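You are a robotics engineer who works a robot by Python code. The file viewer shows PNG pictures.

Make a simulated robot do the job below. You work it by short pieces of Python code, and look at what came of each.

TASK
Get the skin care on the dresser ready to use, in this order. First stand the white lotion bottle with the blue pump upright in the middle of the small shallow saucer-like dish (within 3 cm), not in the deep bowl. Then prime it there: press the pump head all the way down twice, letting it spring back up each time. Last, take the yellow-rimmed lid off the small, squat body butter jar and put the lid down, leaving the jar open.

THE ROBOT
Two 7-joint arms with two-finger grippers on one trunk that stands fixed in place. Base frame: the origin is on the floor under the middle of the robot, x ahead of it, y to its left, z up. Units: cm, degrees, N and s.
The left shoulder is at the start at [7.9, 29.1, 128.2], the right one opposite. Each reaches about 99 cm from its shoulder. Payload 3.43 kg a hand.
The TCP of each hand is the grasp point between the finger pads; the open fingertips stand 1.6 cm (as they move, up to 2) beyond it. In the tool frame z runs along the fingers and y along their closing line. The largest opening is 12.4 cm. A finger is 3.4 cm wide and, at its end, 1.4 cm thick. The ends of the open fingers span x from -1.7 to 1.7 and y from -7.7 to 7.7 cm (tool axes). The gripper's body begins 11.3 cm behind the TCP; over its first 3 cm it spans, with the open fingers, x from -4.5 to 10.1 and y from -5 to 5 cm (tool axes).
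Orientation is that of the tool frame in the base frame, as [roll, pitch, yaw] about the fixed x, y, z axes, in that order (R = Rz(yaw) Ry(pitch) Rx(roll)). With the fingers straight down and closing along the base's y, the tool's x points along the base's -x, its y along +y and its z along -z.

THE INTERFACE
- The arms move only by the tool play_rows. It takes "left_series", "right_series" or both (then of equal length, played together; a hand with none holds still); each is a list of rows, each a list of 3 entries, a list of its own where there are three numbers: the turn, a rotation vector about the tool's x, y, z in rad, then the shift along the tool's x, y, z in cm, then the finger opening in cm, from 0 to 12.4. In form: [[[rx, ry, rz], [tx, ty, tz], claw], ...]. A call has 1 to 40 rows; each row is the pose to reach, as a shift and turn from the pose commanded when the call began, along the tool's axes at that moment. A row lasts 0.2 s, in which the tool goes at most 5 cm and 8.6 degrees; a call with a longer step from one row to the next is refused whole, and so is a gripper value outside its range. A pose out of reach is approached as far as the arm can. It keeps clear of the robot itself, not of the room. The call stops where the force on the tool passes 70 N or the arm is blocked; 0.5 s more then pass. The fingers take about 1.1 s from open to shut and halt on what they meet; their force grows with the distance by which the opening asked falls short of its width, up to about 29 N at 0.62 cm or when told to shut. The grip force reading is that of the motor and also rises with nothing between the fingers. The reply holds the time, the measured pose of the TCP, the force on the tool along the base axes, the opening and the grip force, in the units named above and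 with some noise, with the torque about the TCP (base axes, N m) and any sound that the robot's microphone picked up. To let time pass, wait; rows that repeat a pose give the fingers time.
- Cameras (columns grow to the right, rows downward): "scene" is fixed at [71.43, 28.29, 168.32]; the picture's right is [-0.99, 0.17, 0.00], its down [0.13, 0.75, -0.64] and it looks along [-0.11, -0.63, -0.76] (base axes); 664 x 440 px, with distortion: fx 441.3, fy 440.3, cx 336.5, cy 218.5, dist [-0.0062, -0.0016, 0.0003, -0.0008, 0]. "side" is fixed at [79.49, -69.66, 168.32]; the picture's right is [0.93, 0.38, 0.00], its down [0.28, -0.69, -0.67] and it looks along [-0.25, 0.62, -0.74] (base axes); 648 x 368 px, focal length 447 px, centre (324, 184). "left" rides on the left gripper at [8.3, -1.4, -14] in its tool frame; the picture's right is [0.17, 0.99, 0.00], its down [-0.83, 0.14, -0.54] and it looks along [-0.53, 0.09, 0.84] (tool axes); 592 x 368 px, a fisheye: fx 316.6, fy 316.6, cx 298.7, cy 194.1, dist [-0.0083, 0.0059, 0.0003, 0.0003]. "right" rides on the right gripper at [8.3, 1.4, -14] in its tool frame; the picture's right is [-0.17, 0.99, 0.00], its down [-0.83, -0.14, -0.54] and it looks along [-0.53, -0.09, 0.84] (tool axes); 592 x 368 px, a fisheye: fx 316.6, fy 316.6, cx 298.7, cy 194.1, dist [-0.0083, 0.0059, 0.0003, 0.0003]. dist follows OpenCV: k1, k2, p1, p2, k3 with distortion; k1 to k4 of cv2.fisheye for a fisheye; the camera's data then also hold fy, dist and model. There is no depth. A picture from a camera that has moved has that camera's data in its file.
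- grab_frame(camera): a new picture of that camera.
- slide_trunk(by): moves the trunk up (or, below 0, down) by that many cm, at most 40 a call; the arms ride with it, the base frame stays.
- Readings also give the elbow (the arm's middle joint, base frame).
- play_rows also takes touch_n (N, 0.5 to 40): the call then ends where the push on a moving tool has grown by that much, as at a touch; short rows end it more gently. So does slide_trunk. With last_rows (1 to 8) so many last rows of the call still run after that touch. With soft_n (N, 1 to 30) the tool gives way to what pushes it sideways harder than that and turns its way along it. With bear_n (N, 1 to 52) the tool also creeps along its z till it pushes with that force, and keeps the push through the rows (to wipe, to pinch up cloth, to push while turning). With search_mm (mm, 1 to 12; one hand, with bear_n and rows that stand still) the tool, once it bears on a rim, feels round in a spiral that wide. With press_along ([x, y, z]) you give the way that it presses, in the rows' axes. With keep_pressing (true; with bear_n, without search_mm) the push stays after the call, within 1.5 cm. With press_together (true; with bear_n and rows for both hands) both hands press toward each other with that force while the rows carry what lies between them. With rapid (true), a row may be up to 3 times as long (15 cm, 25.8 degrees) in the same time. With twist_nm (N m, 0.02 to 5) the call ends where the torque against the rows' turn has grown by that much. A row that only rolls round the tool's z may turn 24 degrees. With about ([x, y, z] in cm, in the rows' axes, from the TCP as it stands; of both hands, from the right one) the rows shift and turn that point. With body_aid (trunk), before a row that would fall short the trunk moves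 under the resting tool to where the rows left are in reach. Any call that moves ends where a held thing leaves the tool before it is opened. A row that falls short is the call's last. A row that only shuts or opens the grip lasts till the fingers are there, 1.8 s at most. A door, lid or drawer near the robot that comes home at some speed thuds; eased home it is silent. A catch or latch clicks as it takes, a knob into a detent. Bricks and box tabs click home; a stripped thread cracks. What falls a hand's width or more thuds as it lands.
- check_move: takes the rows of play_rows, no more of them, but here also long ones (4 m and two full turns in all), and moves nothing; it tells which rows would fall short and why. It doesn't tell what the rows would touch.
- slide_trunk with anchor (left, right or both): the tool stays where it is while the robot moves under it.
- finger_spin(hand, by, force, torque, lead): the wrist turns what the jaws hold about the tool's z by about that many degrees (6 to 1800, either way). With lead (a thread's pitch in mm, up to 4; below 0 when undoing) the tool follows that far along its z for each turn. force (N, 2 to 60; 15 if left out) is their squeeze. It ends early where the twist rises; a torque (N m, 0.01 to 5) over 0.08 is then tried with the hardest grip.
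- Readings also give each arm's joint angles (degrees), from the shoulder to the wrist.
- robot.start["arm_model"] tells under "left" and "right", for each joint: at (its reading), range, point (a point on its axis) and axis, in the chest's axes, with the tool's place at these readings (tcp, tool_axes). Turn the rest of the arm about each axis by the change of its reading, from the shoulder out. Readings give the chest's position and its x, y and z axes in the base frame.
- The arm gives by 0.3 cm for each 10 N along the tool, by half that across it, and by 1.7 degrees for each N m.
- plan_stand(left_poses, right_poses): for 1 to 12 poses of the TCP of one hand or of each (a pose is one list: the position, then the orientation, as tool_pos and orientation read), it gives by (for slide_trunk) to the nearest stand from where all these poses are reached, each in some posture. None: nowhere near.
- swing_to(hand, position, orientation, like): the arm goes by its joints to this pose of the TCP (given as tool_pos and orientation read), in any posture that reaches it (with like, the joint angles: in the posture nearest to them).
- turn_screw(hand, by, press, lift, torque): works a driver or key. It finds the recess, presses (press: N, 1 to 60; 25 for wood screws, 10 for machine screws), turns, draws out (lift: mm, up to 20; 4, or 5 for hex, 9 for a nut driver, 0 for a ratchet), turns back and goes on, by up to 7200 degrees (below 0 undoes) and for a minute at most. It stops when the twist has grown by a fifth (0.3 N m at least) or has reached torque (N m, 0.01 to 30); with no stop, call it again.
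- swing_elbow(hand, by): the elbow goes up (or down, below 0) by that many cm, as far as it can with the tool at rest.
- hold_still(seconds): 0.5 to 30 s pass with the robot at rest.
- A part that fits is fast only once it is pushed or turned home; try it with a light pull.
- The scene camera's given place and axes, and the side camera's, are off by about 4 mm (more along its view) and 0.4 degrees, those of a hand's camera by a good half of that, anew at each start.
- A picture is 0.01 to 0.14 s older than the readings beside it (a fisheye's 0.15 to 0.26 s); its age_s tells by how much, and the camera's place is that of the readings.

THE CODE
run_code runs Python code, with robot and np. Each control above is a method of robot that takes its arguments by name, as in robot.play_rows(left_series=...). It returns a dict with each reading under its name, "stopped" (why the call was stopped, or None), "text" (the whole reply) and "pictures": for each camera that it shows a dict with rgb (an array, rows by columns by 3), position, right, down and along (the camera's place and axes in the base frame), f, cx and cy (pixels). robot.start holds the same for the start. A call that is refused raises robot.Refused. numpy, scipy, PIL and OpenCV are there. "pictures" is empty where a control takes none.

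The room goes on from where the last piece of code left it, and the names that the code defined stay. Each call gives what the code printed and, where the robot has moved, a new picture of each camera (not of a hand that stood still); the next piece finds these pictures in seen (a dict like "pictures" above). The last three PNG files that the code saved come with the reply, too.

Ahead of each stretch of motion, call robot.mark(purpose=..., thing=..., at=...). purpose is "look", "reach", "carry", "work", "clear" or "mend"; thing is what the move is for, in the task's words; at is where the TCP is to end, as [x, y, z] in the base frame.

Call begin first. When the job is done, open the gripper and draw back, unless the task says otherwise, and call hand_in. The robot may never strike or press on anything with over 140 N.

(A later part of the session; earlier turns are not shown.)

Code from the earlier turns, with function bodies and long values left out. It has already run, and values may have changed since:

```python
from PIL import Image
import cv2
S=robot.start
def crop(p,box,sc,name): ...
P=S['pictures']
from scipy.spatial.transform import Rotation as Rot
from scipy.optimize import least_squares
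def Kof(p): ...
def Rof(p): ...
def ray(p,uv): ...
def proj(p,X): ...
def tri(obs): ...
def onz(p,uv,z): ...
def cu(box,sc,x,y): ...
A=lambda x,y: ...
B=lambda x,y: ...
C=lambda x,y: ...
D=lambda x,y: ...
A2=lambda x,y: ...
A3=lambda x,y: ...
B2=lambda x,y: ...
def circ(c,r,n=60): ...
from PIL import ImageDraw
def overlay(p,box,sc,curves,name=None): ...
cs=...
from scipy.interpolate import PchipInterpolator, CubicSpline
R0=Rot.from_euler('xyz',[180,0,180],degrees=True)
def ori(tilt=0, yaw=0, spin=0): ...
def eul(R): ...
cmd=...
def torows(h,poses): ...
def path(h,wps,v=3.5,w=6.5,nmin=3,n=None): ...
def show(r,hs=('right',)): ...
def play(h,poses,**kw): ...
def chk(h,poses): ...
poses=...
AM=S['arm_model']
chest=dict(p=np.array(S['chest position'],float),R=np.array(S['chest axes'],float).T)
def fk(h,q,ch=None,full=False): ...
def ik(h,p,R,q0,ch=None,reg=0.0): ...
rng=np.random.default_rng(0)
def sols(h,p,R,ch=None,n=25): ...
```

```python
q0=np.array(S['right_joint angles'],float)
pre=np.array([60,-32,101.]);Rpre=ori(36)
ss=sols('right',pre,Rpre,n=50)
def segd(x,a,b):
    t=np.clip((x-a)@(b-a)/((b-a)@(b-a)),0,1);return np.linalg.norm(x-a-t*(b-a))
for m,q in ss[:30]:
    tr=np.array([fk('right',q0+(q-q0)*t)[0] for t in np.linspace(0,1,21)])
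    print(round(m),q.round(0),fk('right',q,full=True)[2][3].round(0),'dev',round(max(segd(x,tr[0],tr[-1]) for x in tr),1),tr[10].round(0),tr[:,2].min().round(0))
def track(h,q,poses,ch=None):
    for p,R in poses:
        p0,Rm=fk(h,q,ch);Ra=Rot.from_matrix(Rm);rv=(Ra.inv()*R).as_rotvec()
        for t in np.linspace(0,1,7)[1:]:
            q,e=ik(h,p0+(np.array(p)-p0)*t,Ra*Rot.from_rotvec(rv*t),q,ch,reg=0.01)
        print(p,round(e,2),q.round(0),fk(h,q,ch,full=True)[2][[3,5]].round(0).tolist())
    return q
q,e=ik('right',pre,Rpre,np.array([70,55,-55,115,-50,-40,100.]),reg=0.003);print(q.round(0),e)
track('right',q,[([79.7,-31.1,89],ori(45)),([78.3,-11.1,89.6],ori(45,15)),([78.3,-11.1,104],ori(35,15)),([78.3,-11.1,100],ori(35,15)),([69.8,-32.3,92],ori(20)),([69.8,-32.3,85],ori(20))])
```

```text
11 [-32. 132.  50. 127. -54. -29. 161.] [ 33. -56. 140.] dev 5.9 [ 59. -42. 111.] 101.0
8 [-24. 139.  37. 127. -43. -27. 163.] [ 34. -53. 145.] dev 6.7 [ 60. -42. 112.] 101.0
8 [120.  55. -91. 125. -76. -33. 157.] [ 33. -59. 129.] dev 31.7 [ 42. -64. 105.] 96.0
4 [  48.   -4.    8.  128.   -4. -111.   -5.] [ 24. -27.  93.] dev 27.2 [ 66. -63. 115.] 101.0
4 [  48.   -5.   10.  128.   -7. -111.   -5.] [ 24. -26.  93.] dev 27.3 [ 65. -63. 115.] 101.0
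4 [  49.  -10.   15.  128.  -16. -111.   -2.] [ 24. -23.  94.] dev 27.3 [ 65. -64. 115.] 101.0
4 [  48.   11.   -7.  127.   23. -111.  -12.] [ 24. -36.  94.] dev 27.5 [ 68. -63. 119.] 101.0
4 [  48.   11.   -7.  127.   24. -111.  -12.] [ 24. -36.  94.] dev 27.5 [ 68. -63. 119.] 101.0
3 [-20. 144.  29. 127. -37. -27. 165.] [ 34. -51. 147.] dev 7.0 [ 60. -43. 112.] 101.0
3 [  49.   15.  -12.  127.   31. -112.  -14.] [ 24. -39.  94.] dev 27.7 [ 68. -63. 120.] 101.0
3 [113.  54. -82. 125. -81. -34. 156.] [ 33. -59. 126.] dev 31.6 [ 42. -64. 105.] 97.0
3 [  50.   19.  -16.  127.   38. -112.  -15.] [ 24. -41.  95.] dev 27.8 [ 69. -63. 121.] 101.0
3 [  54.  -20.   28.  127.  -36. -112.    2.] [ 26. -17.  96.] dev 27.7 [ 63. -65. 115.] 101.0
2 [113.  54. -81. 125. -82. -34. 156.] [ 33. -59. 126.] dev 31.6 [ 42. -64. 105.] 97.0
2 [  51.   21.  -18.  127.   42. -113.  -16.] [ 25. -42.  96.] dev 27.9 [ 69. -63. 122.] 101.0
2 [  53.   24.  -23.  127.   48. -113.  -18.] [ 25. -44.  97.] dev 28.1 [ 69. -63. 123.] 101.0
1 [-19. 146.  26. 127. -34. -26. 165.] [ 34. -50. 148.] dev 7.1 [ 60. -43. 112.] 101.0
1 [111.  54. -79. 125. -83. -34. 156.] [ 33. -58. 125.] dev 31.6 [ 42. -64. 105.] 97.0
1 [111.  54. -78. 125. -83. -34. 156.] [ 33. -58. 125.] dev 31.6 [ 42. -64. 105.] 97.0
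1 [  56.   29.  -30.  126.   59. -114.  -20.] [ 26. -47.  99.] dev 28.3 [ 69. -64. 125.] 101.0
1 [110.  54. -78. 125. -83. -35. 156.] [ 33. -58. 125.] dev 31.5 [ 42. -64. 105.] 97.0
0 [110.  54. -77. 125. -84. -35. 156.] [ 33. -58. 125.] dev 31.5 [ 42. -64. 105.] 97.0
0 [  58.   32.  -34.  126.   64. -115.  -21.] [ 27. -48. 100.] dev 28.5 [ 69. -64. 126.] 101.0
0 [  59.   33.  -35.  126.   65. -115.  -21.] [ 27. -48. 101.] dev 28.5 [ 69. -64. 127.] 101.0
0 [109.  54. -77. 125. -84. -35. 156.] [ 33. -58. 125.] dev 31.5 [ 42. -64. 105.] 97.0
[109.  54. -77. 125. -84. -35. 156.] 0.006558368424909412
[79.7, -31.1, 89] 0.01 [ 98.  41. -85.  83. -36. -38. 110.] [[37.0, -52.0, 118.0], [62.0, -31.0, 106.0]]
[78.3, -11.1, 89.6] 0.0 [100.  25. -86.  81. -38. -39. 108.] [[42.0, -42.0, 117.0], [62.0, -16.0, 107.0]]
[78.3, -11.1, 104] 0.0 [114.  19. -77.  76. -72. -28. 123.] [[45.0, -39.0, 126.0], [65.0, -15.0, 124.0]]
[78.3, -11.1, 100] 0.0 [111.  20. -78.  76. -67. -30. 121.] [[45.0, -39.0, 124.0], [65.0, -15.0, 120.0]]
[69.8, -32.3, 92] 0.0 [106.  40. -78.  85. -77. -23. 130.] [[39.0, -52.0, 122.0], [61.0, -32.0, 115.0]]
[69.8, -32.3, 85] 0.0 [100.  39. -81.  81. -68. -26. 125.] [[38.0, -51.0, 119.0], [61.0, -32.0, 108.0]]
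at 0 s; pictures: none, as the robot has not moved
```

```python
for z in (70,78,85,95,105):
    ss=sols('right',[69.8,-32.3,z],ori(0),n=30);print(z,[(round(m),q.round(0).tolist()) for m,q in ss[:2]])
def ps(**k):
    try: return robot.plan_stand(**k)['text']
    except robot.Refused as e: return str(e)
for x in (62,66,68,70,72,74,76,78,80):
    print(x,[ps(right_poses=[[x,-32.3,85.5]+eul(ori(0,y))]) for y in (0,45,-45)])
for yaw in (0,-15,-25,-35,-45):
    L=[69.8,-32.3,82.1]+eul(ori(75,yaw,180))
    print(yaw,ps(left_poses=[L]),ps(left_poses=[L],right_poses=[[69.8,-32.3,85.7]+eul(ori(0,45))]))
```

```text
70 [(32, [75.0, 9.0, -5.0, 34.0, -46.0, -76.0, 43.0]), (25, [67.0, 2.0, 2.0, 47.0, -2.0, -86.0, -1.0])]
78 [(19, [74.0, -1.0, -7.0, 47.0, 61.0, -96.0, -55.0]), (18, [109.0, 19.0, -111.0, 44.0, -66.0, 11.0, 119.0])]
85 [(8, [121.0, -15.0, 123.0, 57.0, 63.0, 19.0, -136.0]), (6, [69.0, 2.0, 2.0, 69.0, 1.0, -109.0, -4.0])]
95 [(1, [123.0, -19.0, 103.0, 57.0, 83.0, 10.0, -128.0]), (1, [123.0, 25.0, -103.0, 57.0, -83.0, 10.0, 122.0])]
105 [(9, [145.0, -14.0, 135.0, 67.0, 64.0, 38.0, -142.0]), (1, [137.0, 23.0, -115.0, 60.0, -83.0, 24.0, 124.0])]
62 ['by: 0.0', 'by: 0.0', 'by: 0.0']
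66 ['by: -10.0', 'by: -10.0', 'by: -10.0']
68 ['by: -10.0', 'by: -10.0', 'by: -10.0']
70 ['by: -20.0', 'by: -20.0', 'by: -20.0']
72 ['by: -30.0', 'by: -30.0', 'by: -20.0']
74 ['by: -30.0', 'by: -30.0', 'by: -30.0']
76 ['by: -30.0', 'by: -30.0', 'by: -30.0']
78 ['by: -30.0', 'by: -30.0', 'by: -30.0']
80 ['by: None', 'by: -20.0', 'by: None']
0 by: None by: None
-15 by: None by: None
-25 by: None by: None
-35 by: -30.0 by: -20.0
-45 by: -30.0 by: -20.0
at 0 s; pictures: scene, side
```

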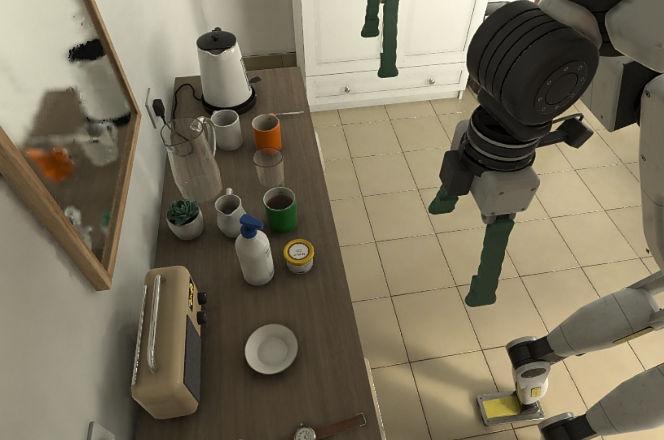

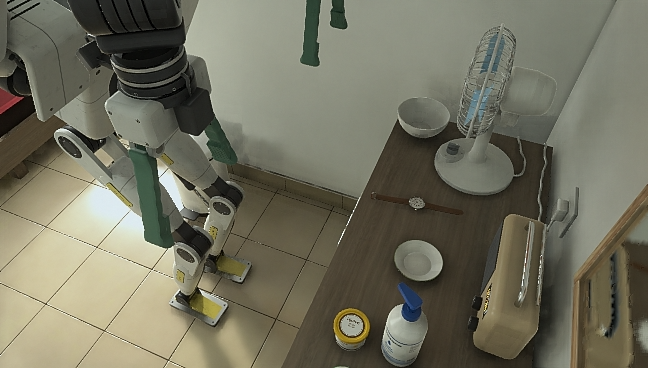

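```python
res=[]
for p in ([58,-37,102],[60,-42,102],[58,-48,102],[54,-42,102],[52,-36,102]):
  for tilt in (42,52):
    for yaw in (-15,0,20):
      for like in ([100,52,-75,118,-65,-35,135],[60,40,-40,120,-20,-80,60],[50,30,-30,120,30,-95,0]):
        q,e=ik('right',np.array(p,float),ori(tilt,yaw),np.array(like,float),reg=0.003)
        if e>.1: continue
        tr=np.array([fk('right',q0+(q-q0)*t)[0] for t in np.linspace(0,1,21)])
        rg=np.array(AM['right']['range'])
        res.append((round(max(segd(x,tr[0],tr[-1]) for x in tr),1),p,tilt,yaw,q.round(0).tolist(),round(np.minimum(q-rg[:,0],rg[:,1]-q).min()),tr[:,2].min().round(0),tr[:,0].max().round(0)))
for r in sorted(res,key=lambda x:x[0])[:45]: print(r)
```

```text
(np.float64(8.4), [54, -42, 102], 42, 20, [10.0, 103.0, 4.0, 131.0, -31.0, -15.0, 107.0], 13, np.float64(102.0), np.float64(55.0))
(np.float64(9.9), [58, -48, 102], 52, 20, [24.0, 62.0, 20.0, 118.0, -62.0, -16.0, 79.0], 22, np.float64(102.0), np.float64(58.0))
(np.float64(10.8), [54, -42, 102], 52, 20, [18.0, 62.0, 21.0, 132.0, -61.0, -22.0, 89.0], 12, np.float64(102.0), np.float64(54.0))
(np.float64(17.3), [54, -42, 102], 52, -15, [29.0, 21.0, -0.0, 142.0, 27.0, -93.0, -1.0], 2, np.float64(102.0), np.float64(66.0))
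(np.float64(17.6), [54, -42, 102], 52, -15, [30.0, 34.0, -13.0, 142.0, 44.0, -92.0, -0.0], 2, np.float64(102.0), np.float64(67.0))
(np.float64(17.8), [58, -48, 102], 42, 20, [62.0, 86.0, -34.0, 117.0, -49.0, -9.0, 95.0], 27, np.float64(102.0), np.float64(58.0))
(np.float64(17.8), [58, -48, 102], 52, 0, [58.0, 88.0, -40.0, 129.0, -33.0, -35.0, 109.0], 15, np.float64(102.0), np.float64(58.0))
(np.float64(18.7), [60, -42, 102], 52, 20, [57.0, 83.0, -36.0, 123.0, -34.0, -19.0, 93.0], 21, np.float64(102.0), np.float64(60.0))
(np.float64(18.8), [60, -42, 102], 52, -15, [38.0, 6.0, 11.0, 132.0, -1.0, -90.0, 5.0], 12, np.float64(102.0), np.float64(66.0))
(np.float64(19.3), [58, -37, 102], 52, -15, [36.0, 25.0, -9.0, 137.0, 7.0, -94.0, 26.0], 7, np.float64(102.0), np.float64(65.0))
(np.float64(19.5), [52, -36, 102], 52, 20, [56.0, 89.0, -43.0, 140.0, -28.0, -31.0, 99.0], 4, np.float64(102.0), np.float64(52.0))
(np.float64(19.9), [58, -37, 102], 52, -15, [42.0, 40.0, -28.0, 136.0, 33.0, -94.0, 22.0], 8, np.float64(102.0), np.float64(67.0))
(np.float64(20.5), [58, -37, 102], 52, 20, [58.0, 79.0, -36.0, 130.0, -39.0, -27.0, 98.0], 14, np.float64(102.0), np.float64(58.0))
(np.float64(20.5), [58, -48, 102], 42, 0, [66.0, 79.0, -33.0, 124.0, -63.0, -30.0, 120.0], 20, np.float64(102.0), np.float64(58.0))
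(np.float64(20.7), [54, -42, 102], 52, 0, [59.0, 84.0, -40.0, 140.0, -44.0, -47.0, 120.0], 4, np.float64(102.0), np.float64(54.0))
(np.float64(20.9), [60, -42, 102], 52, -15, [39.0, 25.0, -10.0, 132.0, 43.0, -91.0, -9.0], 12, np.float64(102.0), np.float64(69.0))
(np.float64(20.9), [52, -36, 102], 42, 0, [38.0, 28.0, -13.0, 143.0, 49.0, -111.0, -20.0], 1, np.float64(102.0), np.float64(68.0))
(np.float64(21.2), [52, -36, 102], 42, -15, [38.0, 28.0, -13.0, 143.0, 19.0, -110.0, 19.0], 1, np.float64(102.0), np.float64(65.0))
(np.float64(21.2), [52, -36, 102], 42, -15, [42.0, 38.0, -24.0, 144.0, 32.0, -110.0, 20.0], 0, np.float64(102.0), np.float64(66.0))
(np.float64(21.3), [52, -36, 102], 42, 0, [36.0, 16.0, -2.0, 143.0, 34.0, -111.0, -21.0], 1, np.float64(102.0), np.float64(67.0))
(np.float64(21.5), [60, -42, 102], 42, 20, [67.0, 74.0, -32.0, 119.0, -62.0, -18.0, 100.0], 22, np.float64(102.0), np.float64(60.0))
(np.float64(21.7), [54, -42, 102], 42, -15, [37.0, 16.0, 4.0, 138.0, 20.0, -108.0, -3.0], 6, np.float64(102.0), np.float64(67.0))
(np.float64(21.9), [54, -42, 102], 42, -15, [39.0, 33.0, -11.0, 138.0, 43.0, -108.0, -4.0], 6, np.float64(102.0), np.float64(68.0))
(np.float64(22.0), [52, -36, 102], 42, 20, [69.0, 78.0, -38.0, 138.0, -62.0, -26.0, 116.0], 6, np.float64(102.0), np.float64(52.0))
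(np.float64(22.6), [58, -37, 102], 52, 0, [39.0, 10.0, -3.0, 136.0, 55.0, -96.0, -45.0], 8, np.float64(102.0), np.float64(68.0))
(np.float64(22.7), [60, -42, 102], 52, 0, [62.0, 73.0, -35.0, 130.0, -54.0, -45.0, 117.0], 14, np.float64(101.0), np.float64(60.0))
(np.float64(22.7), [58, -48, 102], 52, -15, [65.0, 74.0, -36.0, 131.0, -66.0, -53.0, 137.0], 13, np.float64(101.0), np.float64(58.0))
(np.float64(23.2), [58, -37, 102], 42, -15, [43.0, 16.0, -4.0, 133.0, 9.0, -107.0, 14.0], 8, np.float64(102.0), np.float64(66.0))
(np.float64(23.4), [58, -37, 102], 42, 20, [72.0, 71.0, -36.0, 127.0, -66.0, -24.0, 110.0], 17, np.float64(101.0), np.float64(58.0))
(np.float64(23.4), [58, -48, 102], 52, 20, [96.0, 93.0, -81.0, 120.0, -25.0, -9.0, 90.0], 24, np.float64(102.0), np.float64(58.0))
(np.float64(23.7), [54, -42, 102], 42, 0, [74.0, 75.0, -40.0, 136.0, -75.0, -36.0, 137.0], 8, np.float64(101.0), np.float64(54.0))
(np.float64(23.9), [58, -37, 102], 42, -15, [47.0, 32.0, -22.0, 133.0, 36.0, -108.0, 9.0], 7, np.float64(102.0), np.float64(68.0))
(np.float64(24.1), [60, -42, 102], 42, -15, [45.0, 8.0, 9.0, 128.0, 5.0, -104.0, 1.0], 11, np.float64(102.0), np.float64(67.0))
(np.float64(24.3), [54, -42, 102], 52, 0, [37.0, 11.0, 6.0, 140.0, 64.0, -103.0, -60.0], 4, np.float64(102.0), np.float64(69.0))
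(np.float64(24.3), [54, -42, 102], 52, 20, [96.0, 94.0, -83.0, 132.0, -25.0, -19.0, 93.0], 12, np.float64(102.0), np.float64(54.0))
(np.float64(24.4), [58, -48, 102], 42, 20, [100.0, 88.0, -74.0, 118.0, -46.0, -8.0, 96.0], 26, np.float64(102.0), np.float64(58.0))
(np.float64(24.6), [58, -48, 102], 52, -15, [39.0, 12.0, 8.0, 131.0, 49.0, -93.0, -38.0], 13, np.float64(102.0), np.float64(69.0))
(np.float64(24.9), [58, -48, 102], 52, 0, [95.0, 89.0, -79.0, 129.0, -32.0, -35.0, 110.0], 15, np.float64(102.0), np.float64(58.0))
(np.float64(24.9), [54, -42, 102], 42, 20, [99.0, 88.0, -74.0, 130.0, -48.0, -17.0, 105.0], 14, np.float64(102.0), np.float64(54.0))
(np.float64(25.0), [58, -37, 102], 42, 0, [44.0, 1.0, 10.0, 133.0, 17.0, -108.0, -25.0], 7, np.float64(102.0), np.float64(67.0))
(np.float64(25.1), [60, -42, 102], 52, 20, [94.0, 85.0, -77.0, 123.0, -29.0, -18.0, 94.0], 21, np.float64(102.0), np.float64(60.0))
(np.float64(25.3), [58, -37, 102], 42, 0, [44.0, 19.0, -8.0, 133.0, 46.0, -109.0, -29.0], 6, np.float64(102.0), np.float64(69.0))
(np.float64(25.3), [52, -36, 102], 52, 20, [94.0, 89.0, -81.0, 140.0, -27.0, -31.0, 99.0], 4, np.float64(101.0), np.float64(52.0))
(np.float64(25.4), [54, -42, 102], 42, 0, [40.0, 21.0, 2.0, 137.0, 53.0, -113.0, -41.0], 2, np.float64(102.0), np.float64(69.0))
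(np.float64(25.7), [60, -42, 102], 42, 0, [77.0, 67.0, -38.0, 125.0, -77.0, -37.0, 130.0], 7, np.float64(101.0), np.float64(60.0))
at 0 s; pictures: none, as the robot has not moved
```

```python
pre=np.array([57.5,-40,100.5]);Rpre=ori(47,22)
ss=sols('right',pre,Rpre,n=80)
for m,q in sorted(ss,key=lambda x:x[1][0]):
    if m<10: continue
    tr=np.array([fk('right',q0+(q-q0)*t)[0] for t in np.linspace(0,1,21)])
    print(round(m),q.round(0),fk('right',q,full=True)[2][3].round(0),'dev',round(max(segd(x,tr[0],tr[-1]) for x in tr),1),tr[10].round(0),tr[:,2].min().round(0))
```

```text
14 [-52.  96.  67. 126. -32. -19.  99.] [ 15. -67. 128.] dev 3.8 [ 58. -38. 106.] 100.0
17 [-39.  97.  54. 127. -31. -19.  99.] [ 15. -67. 129.] dev 2.0 [ 58. -40. 107.] 100.0
17 [-38.  97.  52. 127. -30. -19.  99.] [ 15. -67. 129.] dev 2.1 [ 58. -41. 107.] 101.0
17 [-36.  97.  50. 127. -30. -19.  99.] [ 15. -67. 129.] dev 2.2 [ 58. -41. 107.] 101.0
17 [-19. 100.  29. 127. -25. -18. 100.] [ 16. -67. 132.] dev 4.6 [ 58. -44. 108.] 100.0
10 [ -9. 137. -14. 127.  21. -18. 111.] [ 27. -56. 148.] dev 6.7 [ 60. -45. 108.] 101.0
17 [ -8. 107.  13. 127. -17. -18. 102.] [ 18. -66. 136.] dev 6.3 [ 58. -46. 109.] 101.0
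14 [ -7. 133. -11. 127.  16. -18. 110.] [ 26. -58. 147.] dev 6.7 [ 60. -46. 109.] 100.0
17 [ -7. 108.  11. 127. -15. -18. 103.] [ 18. -65. 137.] dev 6.4 [ 58. -47. 109.] 101.0
16 [ -7. 131. -10. 127.  13. -18. 109.] [ 25. -59. 147.] dev 6.7 [ 60. -46. 109.] 101.0
16 [ -7. 131. -10. 127.  13. -18. 109.] [ 25. -59. 146.] dev 6.7 [ 60. -46. 109.] 100.0
17 [ -7. 109.   9. 127. -13. -18. 103.] [ 18. -65. 137.] dev 6.5 [ 58. -47. 109.] 101.0
17 [ -6. 127.  -7. 127.   8. -17. 108.] [ 23. -60. 145.] dev 6.8 [ 59. -46. 109.] 101.0
17 [ -6. 126.  -7. 127.   7. -17. 108.] [ 23. -60. 145.] dev 6.8 [ 59. -46. 109.] 101.0
17 [ -5. 114.   4. 127.  -7. -17. 104.] [ 19. -64. 140.] dev 6.8 [ 58. -47. 109.] 101.0
17 [ -5. 122.  -3. 127.   2. -17. 107.] [ 22. -62. 143.] dev 6.8 [ 59. -46. 109.] 100.0
17 [ 40.  63.   1. 125. -67. -24.  92.] [ 15. -63. 111.] dev 17.1 [ 50. -58. 112.] 100.0
18 [ 40.  63.   0. 125. -66. -24.  92.] [ 14. -63. 112.] dev 17.1 [ 50. -58. 112.] 100.0
15 [ 40.  61.   2. 125. -69. -24.  92.] [ 15. -63. 111.] dev 17.2 [ 50. -58. 112.] 100.0
19 [ 40.  65.  -2. 125. -64. -23.  92.] [ 14. -64. 113.] dev 17.0 [ 50. -58. 112.] 100.0
18 [ 42.  71.  -9. 126. -56. -22.  94.] [ 14. -65. 116.] dev 17.1 [ 51. -58. 112.] 100.0
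18 [ 45.  76. -16. 126. -51. -21.  95.] [ 14. -66. 119.] dev 17.5 [ 51. -58. 112.] 101.0
18 [ 45.  76. -17. 126. -51. -21.  95.] [ 14. -66. 119.] dev 17.5 [ 51. -58. 112.] 101.0
18 [ 47.  77. -19. 126. -49. -21.  95.] [ 14. -66. 120.] dev 17.8 [ 51. -59. 112.] 101.0
18 [ 47.  77. -20. 126. -49. -21.  95.] [ 14. -66. 120.] dev 17.8 [ 51. -59. 112.] 100.0
18 [ 47.  77. -20. 126. -49. -21.  95.] [ 14. -66. 120.] dev 17.8 [ 51. -59. 112.] 101.0
18 [ 55.  80. -31. 126. -45. -20.  96.] [ 14. -67. 122.] dev 19.1 [ 50. -60. 113.] 101.0
18 [ 64.  82. -42. 126. -42. -20.  97.] [ 14. -67. 124.] dev 20.7 [ 50. -61. 113.] 100.0
18 [ 65.  82. -43. 126. -41. -20.  97.] [ 14. -67. 124.] dev 20.8 [ 50. -62. 113.] 101.0
18 [ 72.  83. -51. 126. -40. -20.  97.] [ 14. -67. 124.] dev 21.9 [ 49. -63. 113.] 101.0
18 [ 80.  84. -60. 126. -39. -19.  97.] [ 14. -67. 125.] dev 23.3 [ 48. -64. 113.] 100.0
18 [ 80.  84. -60. 126. -39. -19.  97.] [ 14. -67. 125.] dev 23.3 [ 48. -64. 113.] 101.0
18 [ 81.  84. -61. 126. -39. -19.  97.] [ 14. -67. 125.] dev 23.4 [ 48. -64. 113.] 100.0
18 [ 94.  84. -76. 126. -37. -19.  98.] [ 15. -67. 126.] dev 25.4 [ 46. -66. 113.] 100.0
18 [ 98.  84. -80. 126. -36. -19.  98.] [ 15. -67. 126.] dev 26.0 [ 46. -66. 113.] 100.0
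18 [112.  84. -95. 126. -35. -19.  98.] [ 15. -67. 127.] dev 27.9 [ 44. -67. 112.] 100.0
18 [116.  84. -99. 126. -34. -19.  98.] [ 15. -67. 127.] dev 28.4 [ 44. -68. 112.] 100.0
18 [ 128.   84. -112.  126.  -32.  -19.   99.] [ 15. -67. 128.] dev 29.9 [ 43. -68. 111.] 100.0
at 0 s; pictures: none, as the robot has not moved
```

```python
robot.mark(purpose='reach',thing='white lotion bottle with the blue pump',at=[79.7,-31.1,89.3])
r=robot.swing_to(hand='right',position=pre.tolist(),orientation=eul(Rpre),like=[47,76,-18,126,-50,-21,95])
print(r['text'])
cmd['right']=dict(p=pre.copy(),R=Rpre,g=12.4)
```

```text
time: 5.1
left_tool_pos: [51.25, -0.2, 125.68]
left_orientation: [180.0, 0.0, 180.0]
left_contact_force: [0.4, 0.5, 0.2]
left_torque: [-0.02, -0.01, 0.0]
left_opening: 12.39
left_gripper_force: 0.0
left_joint angles: [164.4, -2.8, -105.5, 78.5, -83.8, 48.3, 167.4]
left_elbow: [35.03, 24.24, 155.28]
right_tool_pos: [57.54, -39.98, 100.62]
right_orientation: [179.9, 47.0, -157.9]
right_contact_force: [0.3, -0.1, 0.1]
right_torque: [0.03, 0.02, -0.01]
right_opening: 12.41
right_gripper_force: 0.1
right_joint angles: [45.6, 76.2, -17.4, 125.9, -50.1, -20.9, 95.0]
right_elbow: [13.85, -66.12, 119.26]
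trunk travel left (down, up): [-43.8, 15.3]
chest position: [6.16, -0.0, 128.88]
chest axes: [[0.8788, 0.0, -0.4772], [0.0, 1.0, 0.0], [0.4772, 0.0, 0.8788]]
at 5 s; pictures: scene, right, side
```

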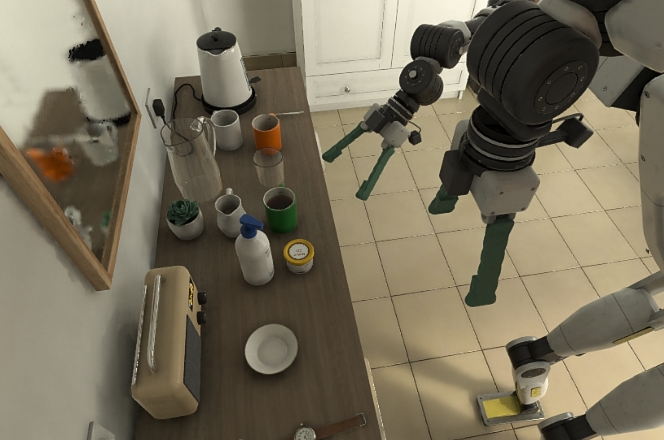

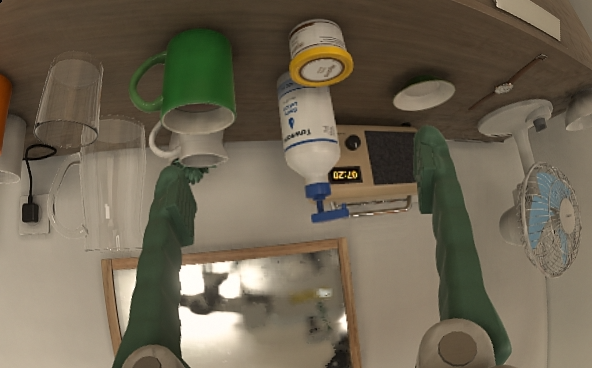

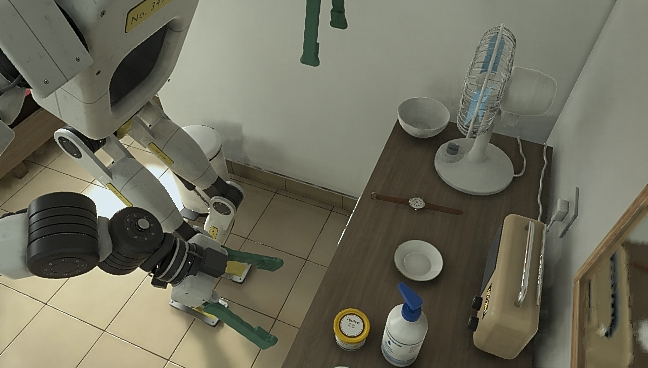

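```python
def avg(cam,n=5):
    ps_=[robot.grab_frame(camera=cam)['pictures'][cam] for i in range(n)]
    p=dict(ps_[-1]);p['rgb']=np.mean([x['rgb'].astype(float) for x in ps_],0)
    for k in('position','right','down','along'): p[k]=np.mean([x[k] for x in ps_],0)
    return p
R1=avg('right',3);SC1=seen['scene'];SD1=seen['side']
crop(R1,(275,5,365,100),10,'a.png')
crop(R1,(270,120,370,235),8,'b.png')
cs=[circ((69.83,-32.3,85),3.55),circ((69.83,-32.3,84),3.55),circ((69.83,-32.3,80),3.0),circ((79.7,-31.15,80),3.6),circ((79.7,-31.15,92),3.6),circ((79.7,-31.15,96.7),1.6),circ((79.7,-31.15,100.2),1),circ((78.3,-11.1,82),5.4),circ((78.3,-11.1,80.6),3.1)]
overlay(R1,(260,0,470,240),4,cs,'c.png')
```

```text
at 5 s; pictures: a.png, b.png, c.png
```

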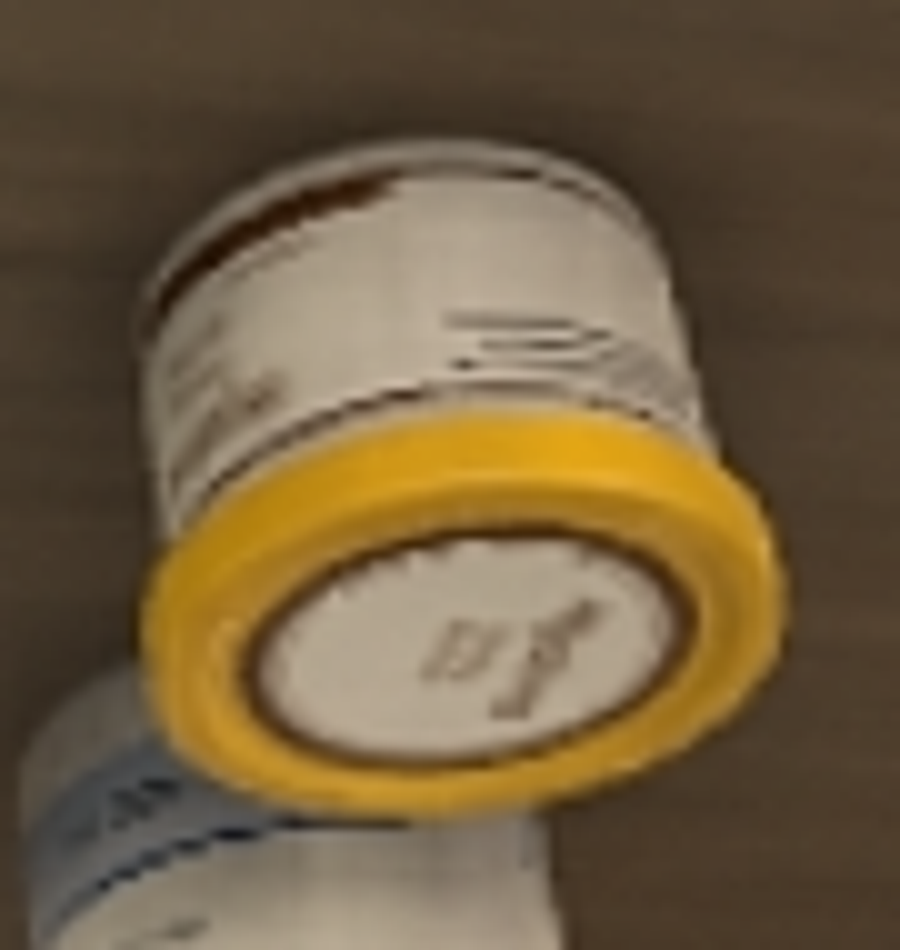

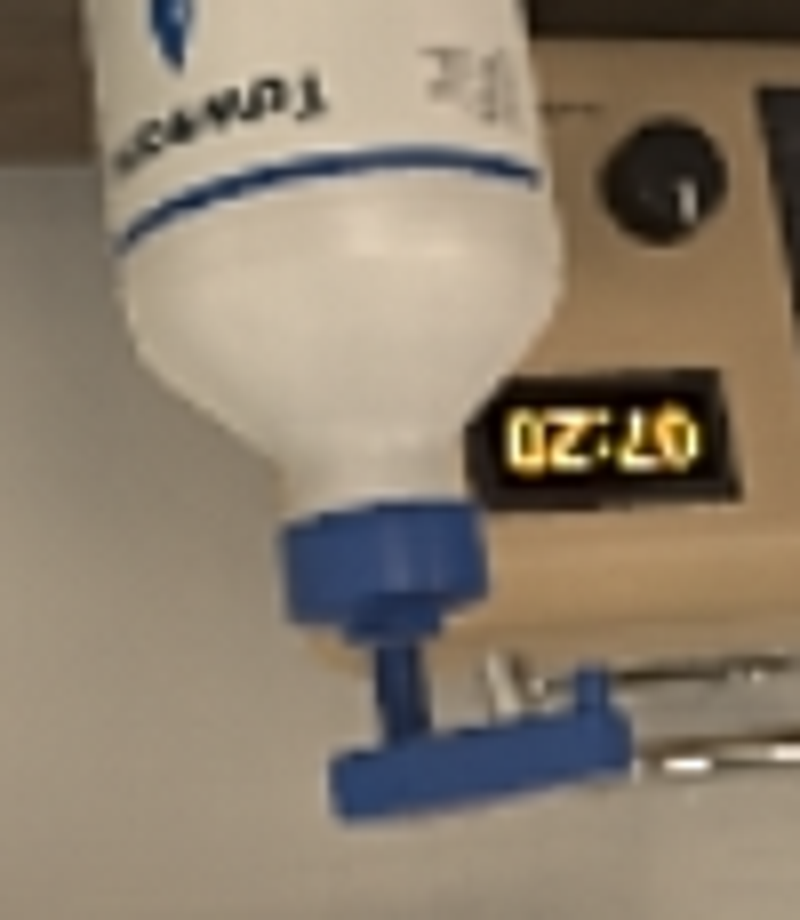

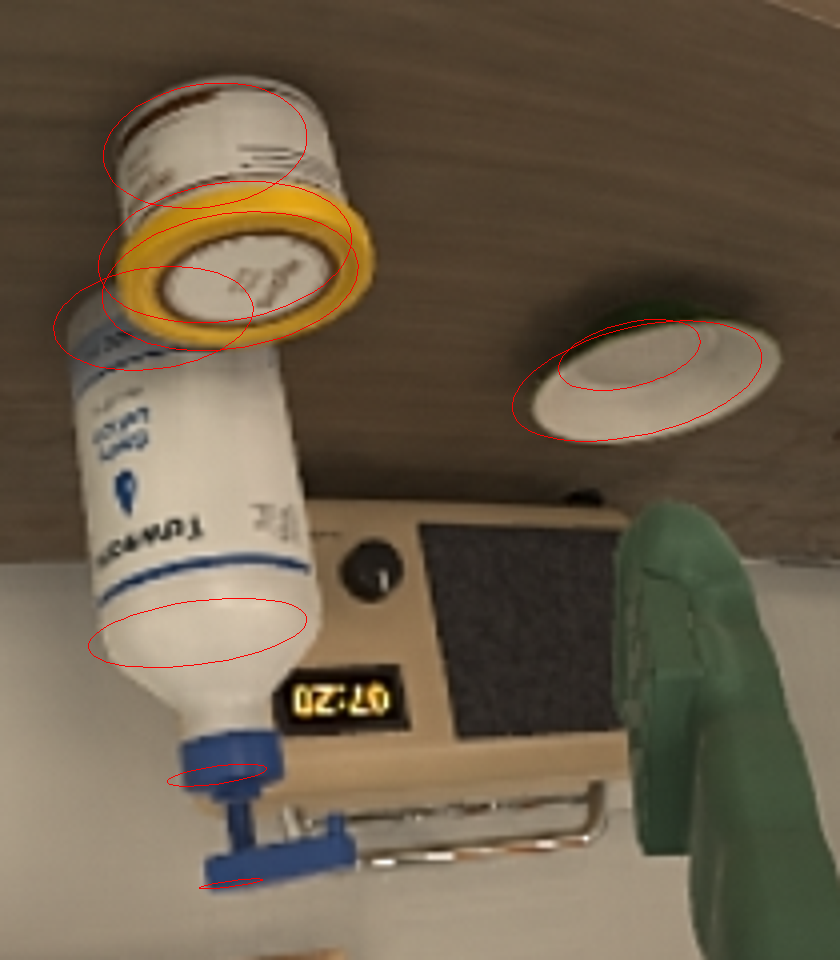

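```python
def tool2base(p,R,X): return np.array(p)+R.apply(np.array(X,float))
def fingers(p,R,g=12.4):
    out=[]
    for s in(-1,1):
        out.append(tool2base(p,R,[[-1.7,s*g/2,1.6],[1.7,s*g/2,1.6],[1.7,s*(g/2+1.4),1.6],[-1.7,s*(g/2+1.4),1.6],[-1.7,s*g/2,1.6]]))
        out.append(tool2base(p,R,[[0,s*g/2,0]]))
    out.append(tool2base(p,R,[[0,0,2],[0,0,-24.5]]))
    return out
pm=np.array(r['right_tool_pos']);Rm=Rot.from_euler('xyz',r['right_orientation'],degrees=True)
pm1,Rm1=pm,Rm
overlay(R1,(130,110,480,270),3,fingers(pm,Rm)[:-1],'a.png')
overlay(SC1,(310,60,450,210),7,fingers(pm,Rm),'b.png')
overlay(SD1,(140,220,300,360),7,fingers(pm,Rm),'c.png')
```

```text
at 5 s; pictures: a.png, b.png, c.png
```

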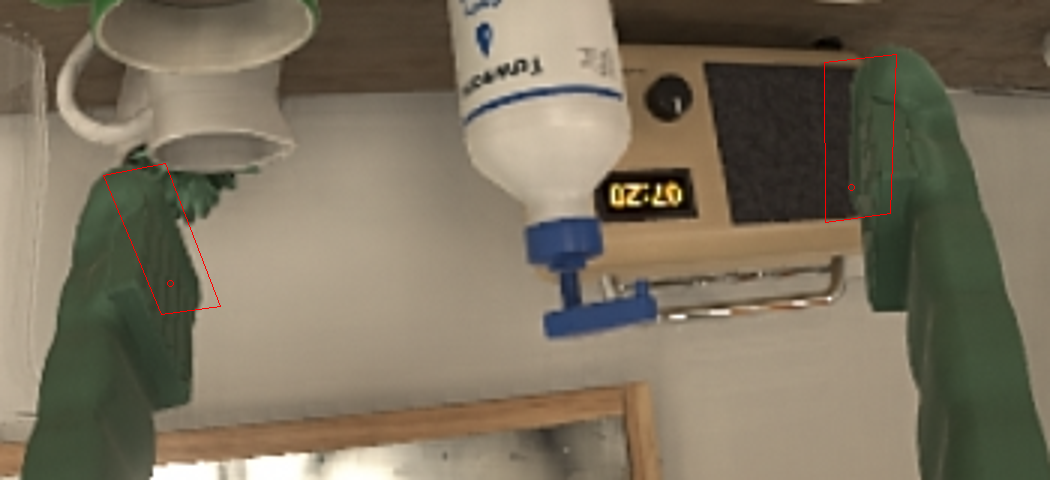

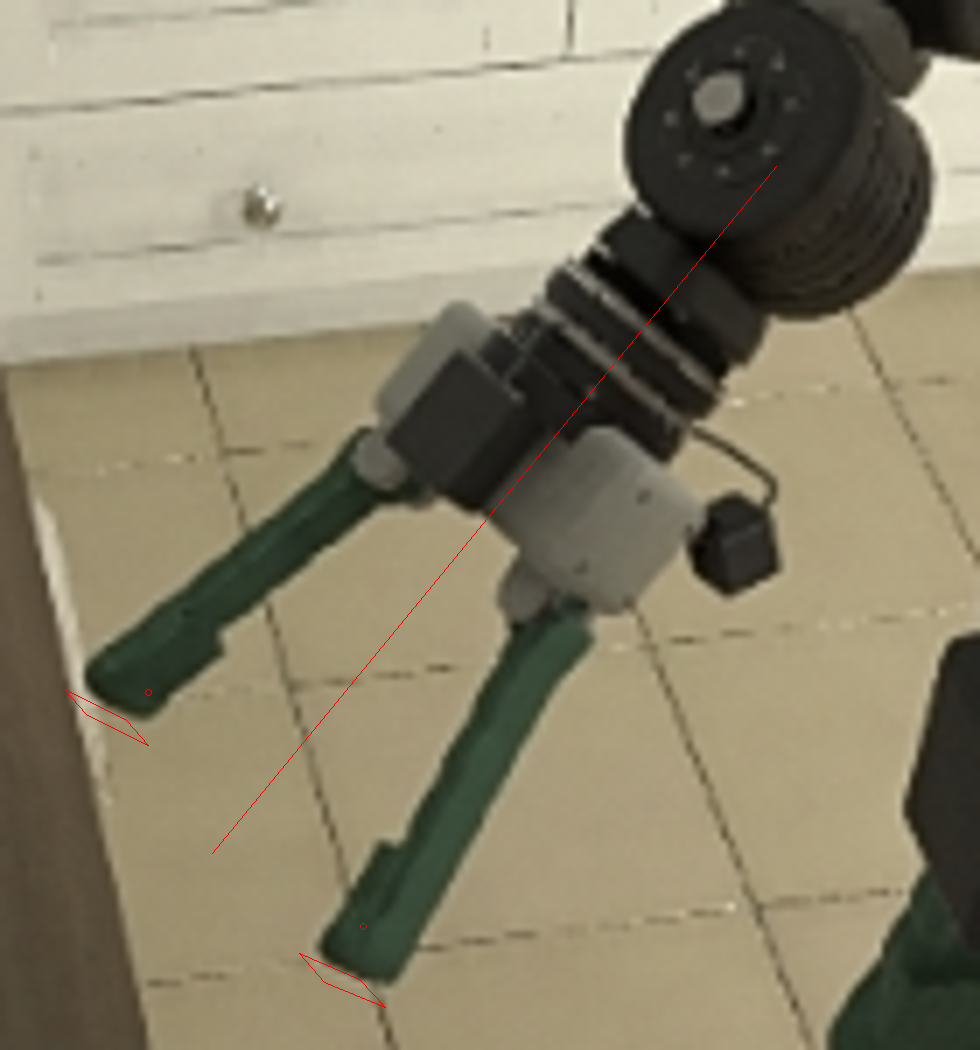

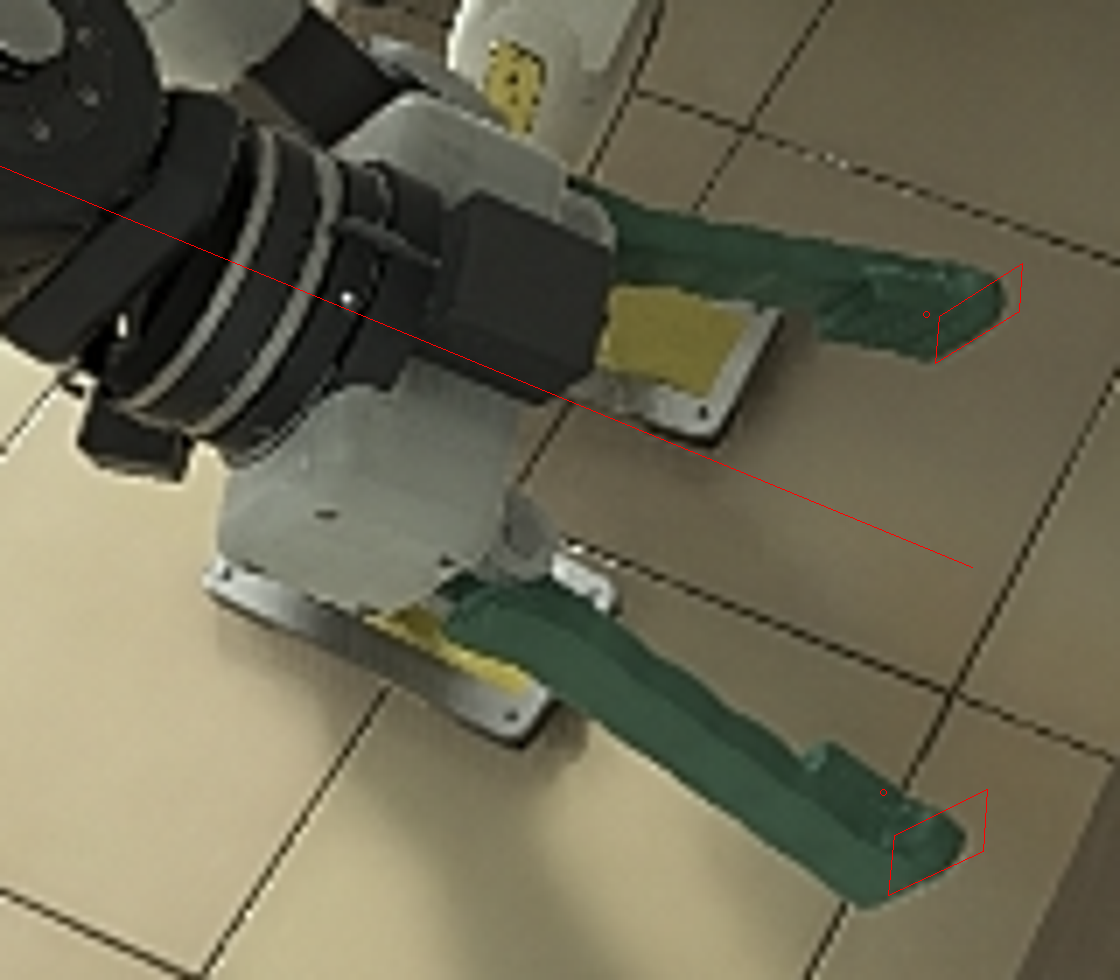

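```python
def toolpose(rr,h): return (np.array(rr[h+'_tool_pos'],float),Rot.from_euler('xyz',rr[h+'_orientation'],degrees=True))
names=['scene','side','right','left']
for k in names: P[k]['name']=k
R1['name']='right';SC1['name']='scene';SD1['name']='side'
def corr(p,d):
    q=dict(p);Rc=Rof(p);q['position']=np.array(p['position'])+Rc.T@d[:3]
    Rn=Rot.from_rotvec(np.radians(d[3:])).as_matrix()@Rc;q['right'],q['down'],q['along']=Rn;return q
E=lambda x,y:(R1,cu((275,5),10,x,y));E2=lambda x,y:(R1,cu((270,120),8,x,y));E3=lambda x,y:(R1,cu((260,0),4,x,y));E4=lambda x,y:(R1,cu((130,110),3,x,y))
pts={'lid':[A(494,406),B(252,632),C(283,252),D(245,190),E(470,652)],
'dishb':[A(362,908),B(645,264)],
'dishr':[A(357,895),B(652,243),D(744,397),E3(656,381)],
'collar':[A(241,296),B(608,540),C(403,695),E2(390,603)],
'knob2':[A2(341,272),B2(575,852),C(648,718),D(557,662),E2(662,183)],
'buckle':[A2(978,675),B2(167,421),(P['left'],(316.5,116.5))],
'watch':[A2(740,747),B2(347,450),(P['left'],(314,169)),(P['right'],(515.5,131)),(R1,(504,88))],
'mug':[A3(697,542),(P['right'],(303.5,175.5)),(P['left'],(69,153))]}
# points fixed to a tool: (pic,uv,toolpose,sx,sy)
T1=(pm1,Rm1)
F1=lambda x,y:(SC1,cu((310,60),7,x,y));G1=lambda x,y:(SD1,cu((140,220),7,x,y))
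tp={'padrear':[(*E4(190,403),T1,-1,-1),(*E4(874,310),T1,-1,1),(*E4(135,286),T1,1,-1),(*C(620,415),toolpose(S,'right'),1,1),(*F1(222,655),T1,1,-1),(*F1(383,843),T1,-1,1),(*G1(830,742),T1,-1,-1),(*G1(820,340),T1,1,1),(*D(495,345),toolpose(S,'left'),1,-1),(*D(512,557),toolpose(S,'left'),-1,-1)]}
tp0={'padrear':[1.7,5.7,-2]}
def BA():
    keys=list(pts);tk=list(tp)
    x0=np.r_[np.zeros(24),np.concatenate([tri(pts[k])[0] for k in keys]),np.concatenate([tp0[k] for k in tk])]
    sig=np.r_[[.3,.3,.5,.3,.3,.3]*2,[.18,.18,.25,.2,.2,.2]*2]
    def f(x):
        d={n:x[6*i:6*i+6] for i,n in enumerate(names)};res=[x[:24]/sig]
        for i,k in enumerate(keys):
            for p,uv in pts[k]: res.append((proj(corr(p,d[p['name']]),x[24+3*i:27+3*i])[0]-uv)/0.5)
        o=24+3*len(keys)
        for i,k in enumerate(tk):
            X=x[o+3*i:o+3*i+3]
            for p,uv,T,sx,sy in tp[k]: res.append((proj(corr(p,d[p['name']]),tool2base(*T,X*[sx,sy,1]))[0]-uv)/1.0)
        return np.concatenate(res)
    s=least_squares(f,x0,loss='soft_l1');x=s.x
    print('rms',np.sqrt(np.mean(s.fun[24:]**2)).round(2),'max',np.abs(s.fun[24:]).max().round(1))
    cal={n:x[6*i:6*i+6] for i,n in enumerate(names)}
    for n in names: print(n,cal[n].round(2))
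    for i,k in enumerate(keys+tk): print(k,x[24+3*i:27+3*i].round(2))
    return cal
cal=BA()
def cc(p,n=None): return corr(p,cal[n or p['name']])
def tric(obs): return tri([(cc(p),uv) for p,uv in obs])
```

```text
rms 0.96 max 3.4
scene [ 0.09  0.01 -0.29  0.12 -0.01  0.04]
side [ 0.03 -0.23  0.77 -0.08  0.13  0.12]
right [-0.13  0.22  0.44  0.   -0.04 -0.12]
left [-0.01  0.18  0.01 -0.15 -0.06  0.13]
lid [ 69.75 -32.07  85.3 ]
dishb [ 78.04 -10.8   80.95]
dishr [ 78.03 -10.76  82.3 ]
collar [ 79.56 -30.9   97.13]
knob2 [ 91.03 -18.5   85.83]
buckle [62.    5.18 80.48]
watch [73.35  6.68 80.94]
mug [ 72.65 -45.32  89.86]
padrear [ 1.15  5.55 -2.28]
at 5 s; pictures: none, as the robot has not moved
```

```python
BOT=np.array([79.6,-30.85]);DISH=np.array([78.1,-10.8]);JAR=np.array([69.75,-32.05])
cs=[circ((*JAR,85.3),3.5),circ((*JAR,84.4),3.5),circ((*JAR,80.2),2.95),circ((*BOT,80.2),3.55),circ((*BOT,92),3.55),circ((*BOT,97.1),1.6),circ((*BOT,100.5),1),circ((*DISH,82.3),5.35),circ((*DISH,80.9),3.1)]
overlay(cc(R1),(260,0,470,240),4,cs,'c.png')
Rg=ori(46,17);zg=Rg.apply([0,0,1])
G=np.array([*BOT,89.2])+0.4*zg
ap=path('right',[(G-9*zg,Rg,10.6),(G,Rg,10.4)],v=3.0)
print(len(ap),[p[0].round(1).tolist() for p in ap])
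chk('right',ap)
Gd=G+[*(DISH-BOT),0.8]
chk('right',[(G-9*zg,Rg,10.6),(G,Rg,10.4),(G+[0,0,5],Rg,7),(Gd+[0,0,4],Rg,7),(Gd,Rg,7),(Gd+[-7,-2,12],ori(40,17),7),([*DISH,104],ori(32,17),0),([*DISH,100],ori(32,17),0)])
```

```text
13 [[58.1, -39.7, 100.5], [59.8, -38.8, 100.4], [62.1, -37.7, 100.0], [64.4, -36.5, 99.4], [66.7, -35.5, 98.6], [68.9, -34.5, 97.7], [71.0, -33.7, 96.6], [73.0, -32.9, 95.5], [75.0, -32.2, 94.3], [76.8, -31.6, 92.6], [78.4, -31.1, 90.8], [79.5, -30.9, 89.4], [79.9, -30.8, 88.9]]
every row is in reach
every row is in reach
at 5 s; pictures: scene, side, c.png
```

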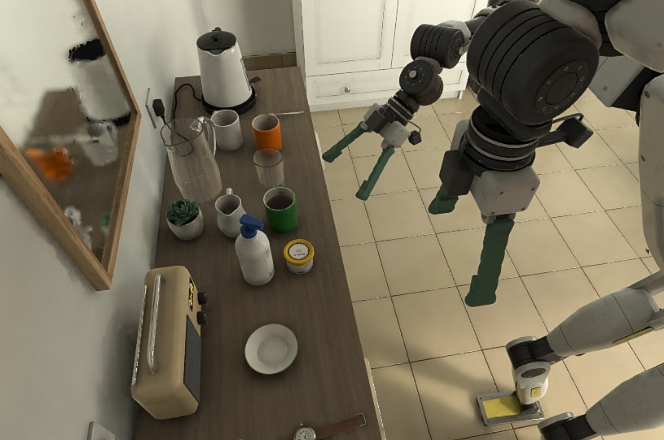

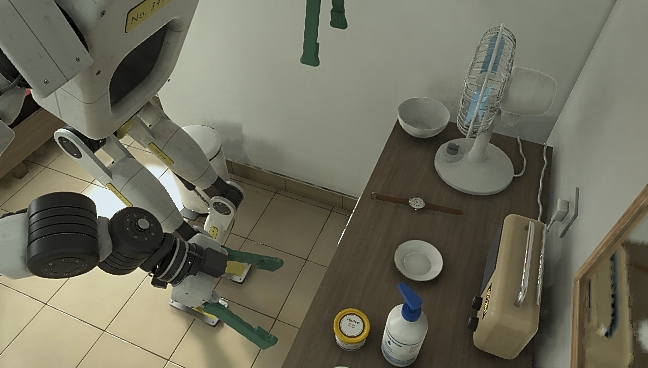

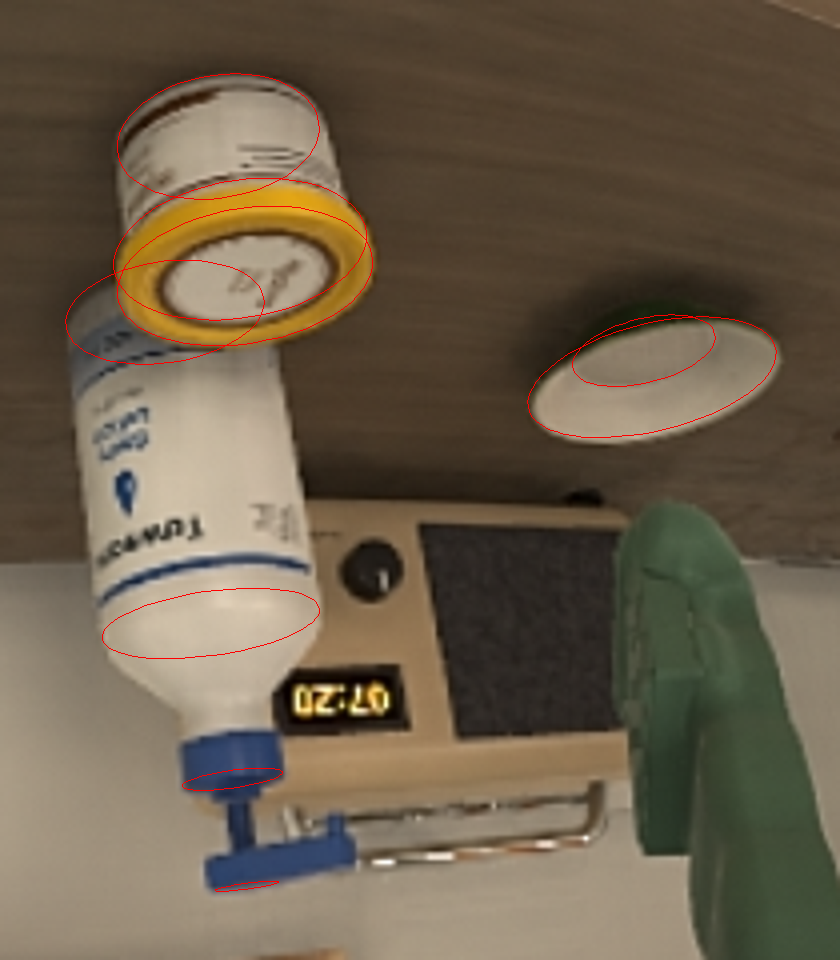

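```python
robot.mark(purpose='reach',thing='white lotion bottle with the blue pump',at=G.round(1).tolist())
r=play('right',ap);show(r);print(r['right_elbow'])
F0=np.array(r['right_contact_force'])
```

```text
t 8.1 stopped None
right [79.92, -30.57, 88.88] [-179.9, 45.8, -162.8] F [0.0, 0.5, 0.4] T [0.01, -0.02, 0.0] open 10.45 gf 0.1 q [72.6, 35.5, -37.8, 78.7, -44.9, -34.8, 66.5]
[32.59, -49.69, 106.45]
at 8 s; pictures: scene, right, side
```

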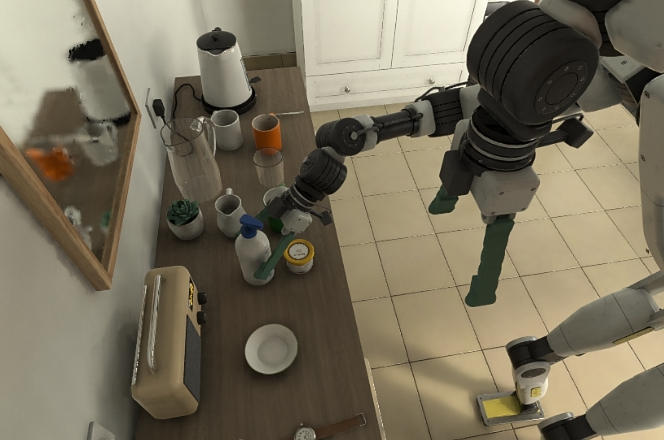

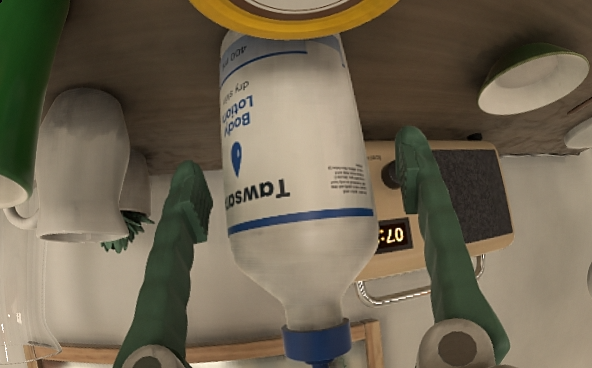

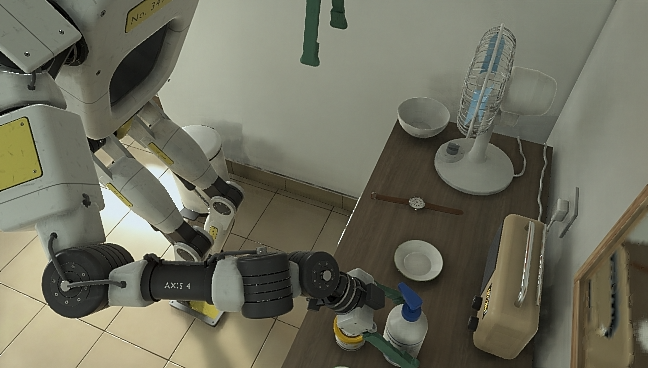

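```python
R2=seen['right'];R2['name']='right'
r=play('right',[(G,Rg,6.0)]);show(r)
if 6.4<r['right_opening']<7.6:
    Gd=G+[*(DISH-BOT),0.8]
    robot.mark(purpose='carry',thing='white lotion bottle to the middle of the small shallow dish',at=Gd.round(1).tolist())
    dv=Gd-G
    cp=path('right',[(G+[0,0.2,2.2],Rg,6.0),(G+dv*[.2,.2,0]+[0,0,4.6],Rg,6.0),(G+dv*[.85,.85,0]+[0,0,4.8],Rg,6.0),(Gd+[0,-0.2,2.6],Rg,6.0),(Gd+[0,0,1.2],Rg,6.0)],v=2.6)
    r=play('right',cp);show(r)
```

```text
t 9.0 stopped None
right [79.95, -30.59, 88.85] [-179.9, 45.7, -162.9] F [0.7, -0.2, -0.2] T [-0.01, -0.02, -0.02] open 7.08 gf 28.8 q [72.6, 35.4, -37.8, 78.6, -44.9, -34.8, 66.5]
t 12.2 stopped None
right [78.52, -10.77, 90.87] [-179.7, 45.6, -162.7] F [0.7, 0.5, -4.8] T [0.0, -0.01, 0.0] open 7.08 gf 28.3 q [77.5, 19.3, -47.9, 81.9, -42.0, -52.6, 75.5]
at 12 s; pictures: scene, right, side
```

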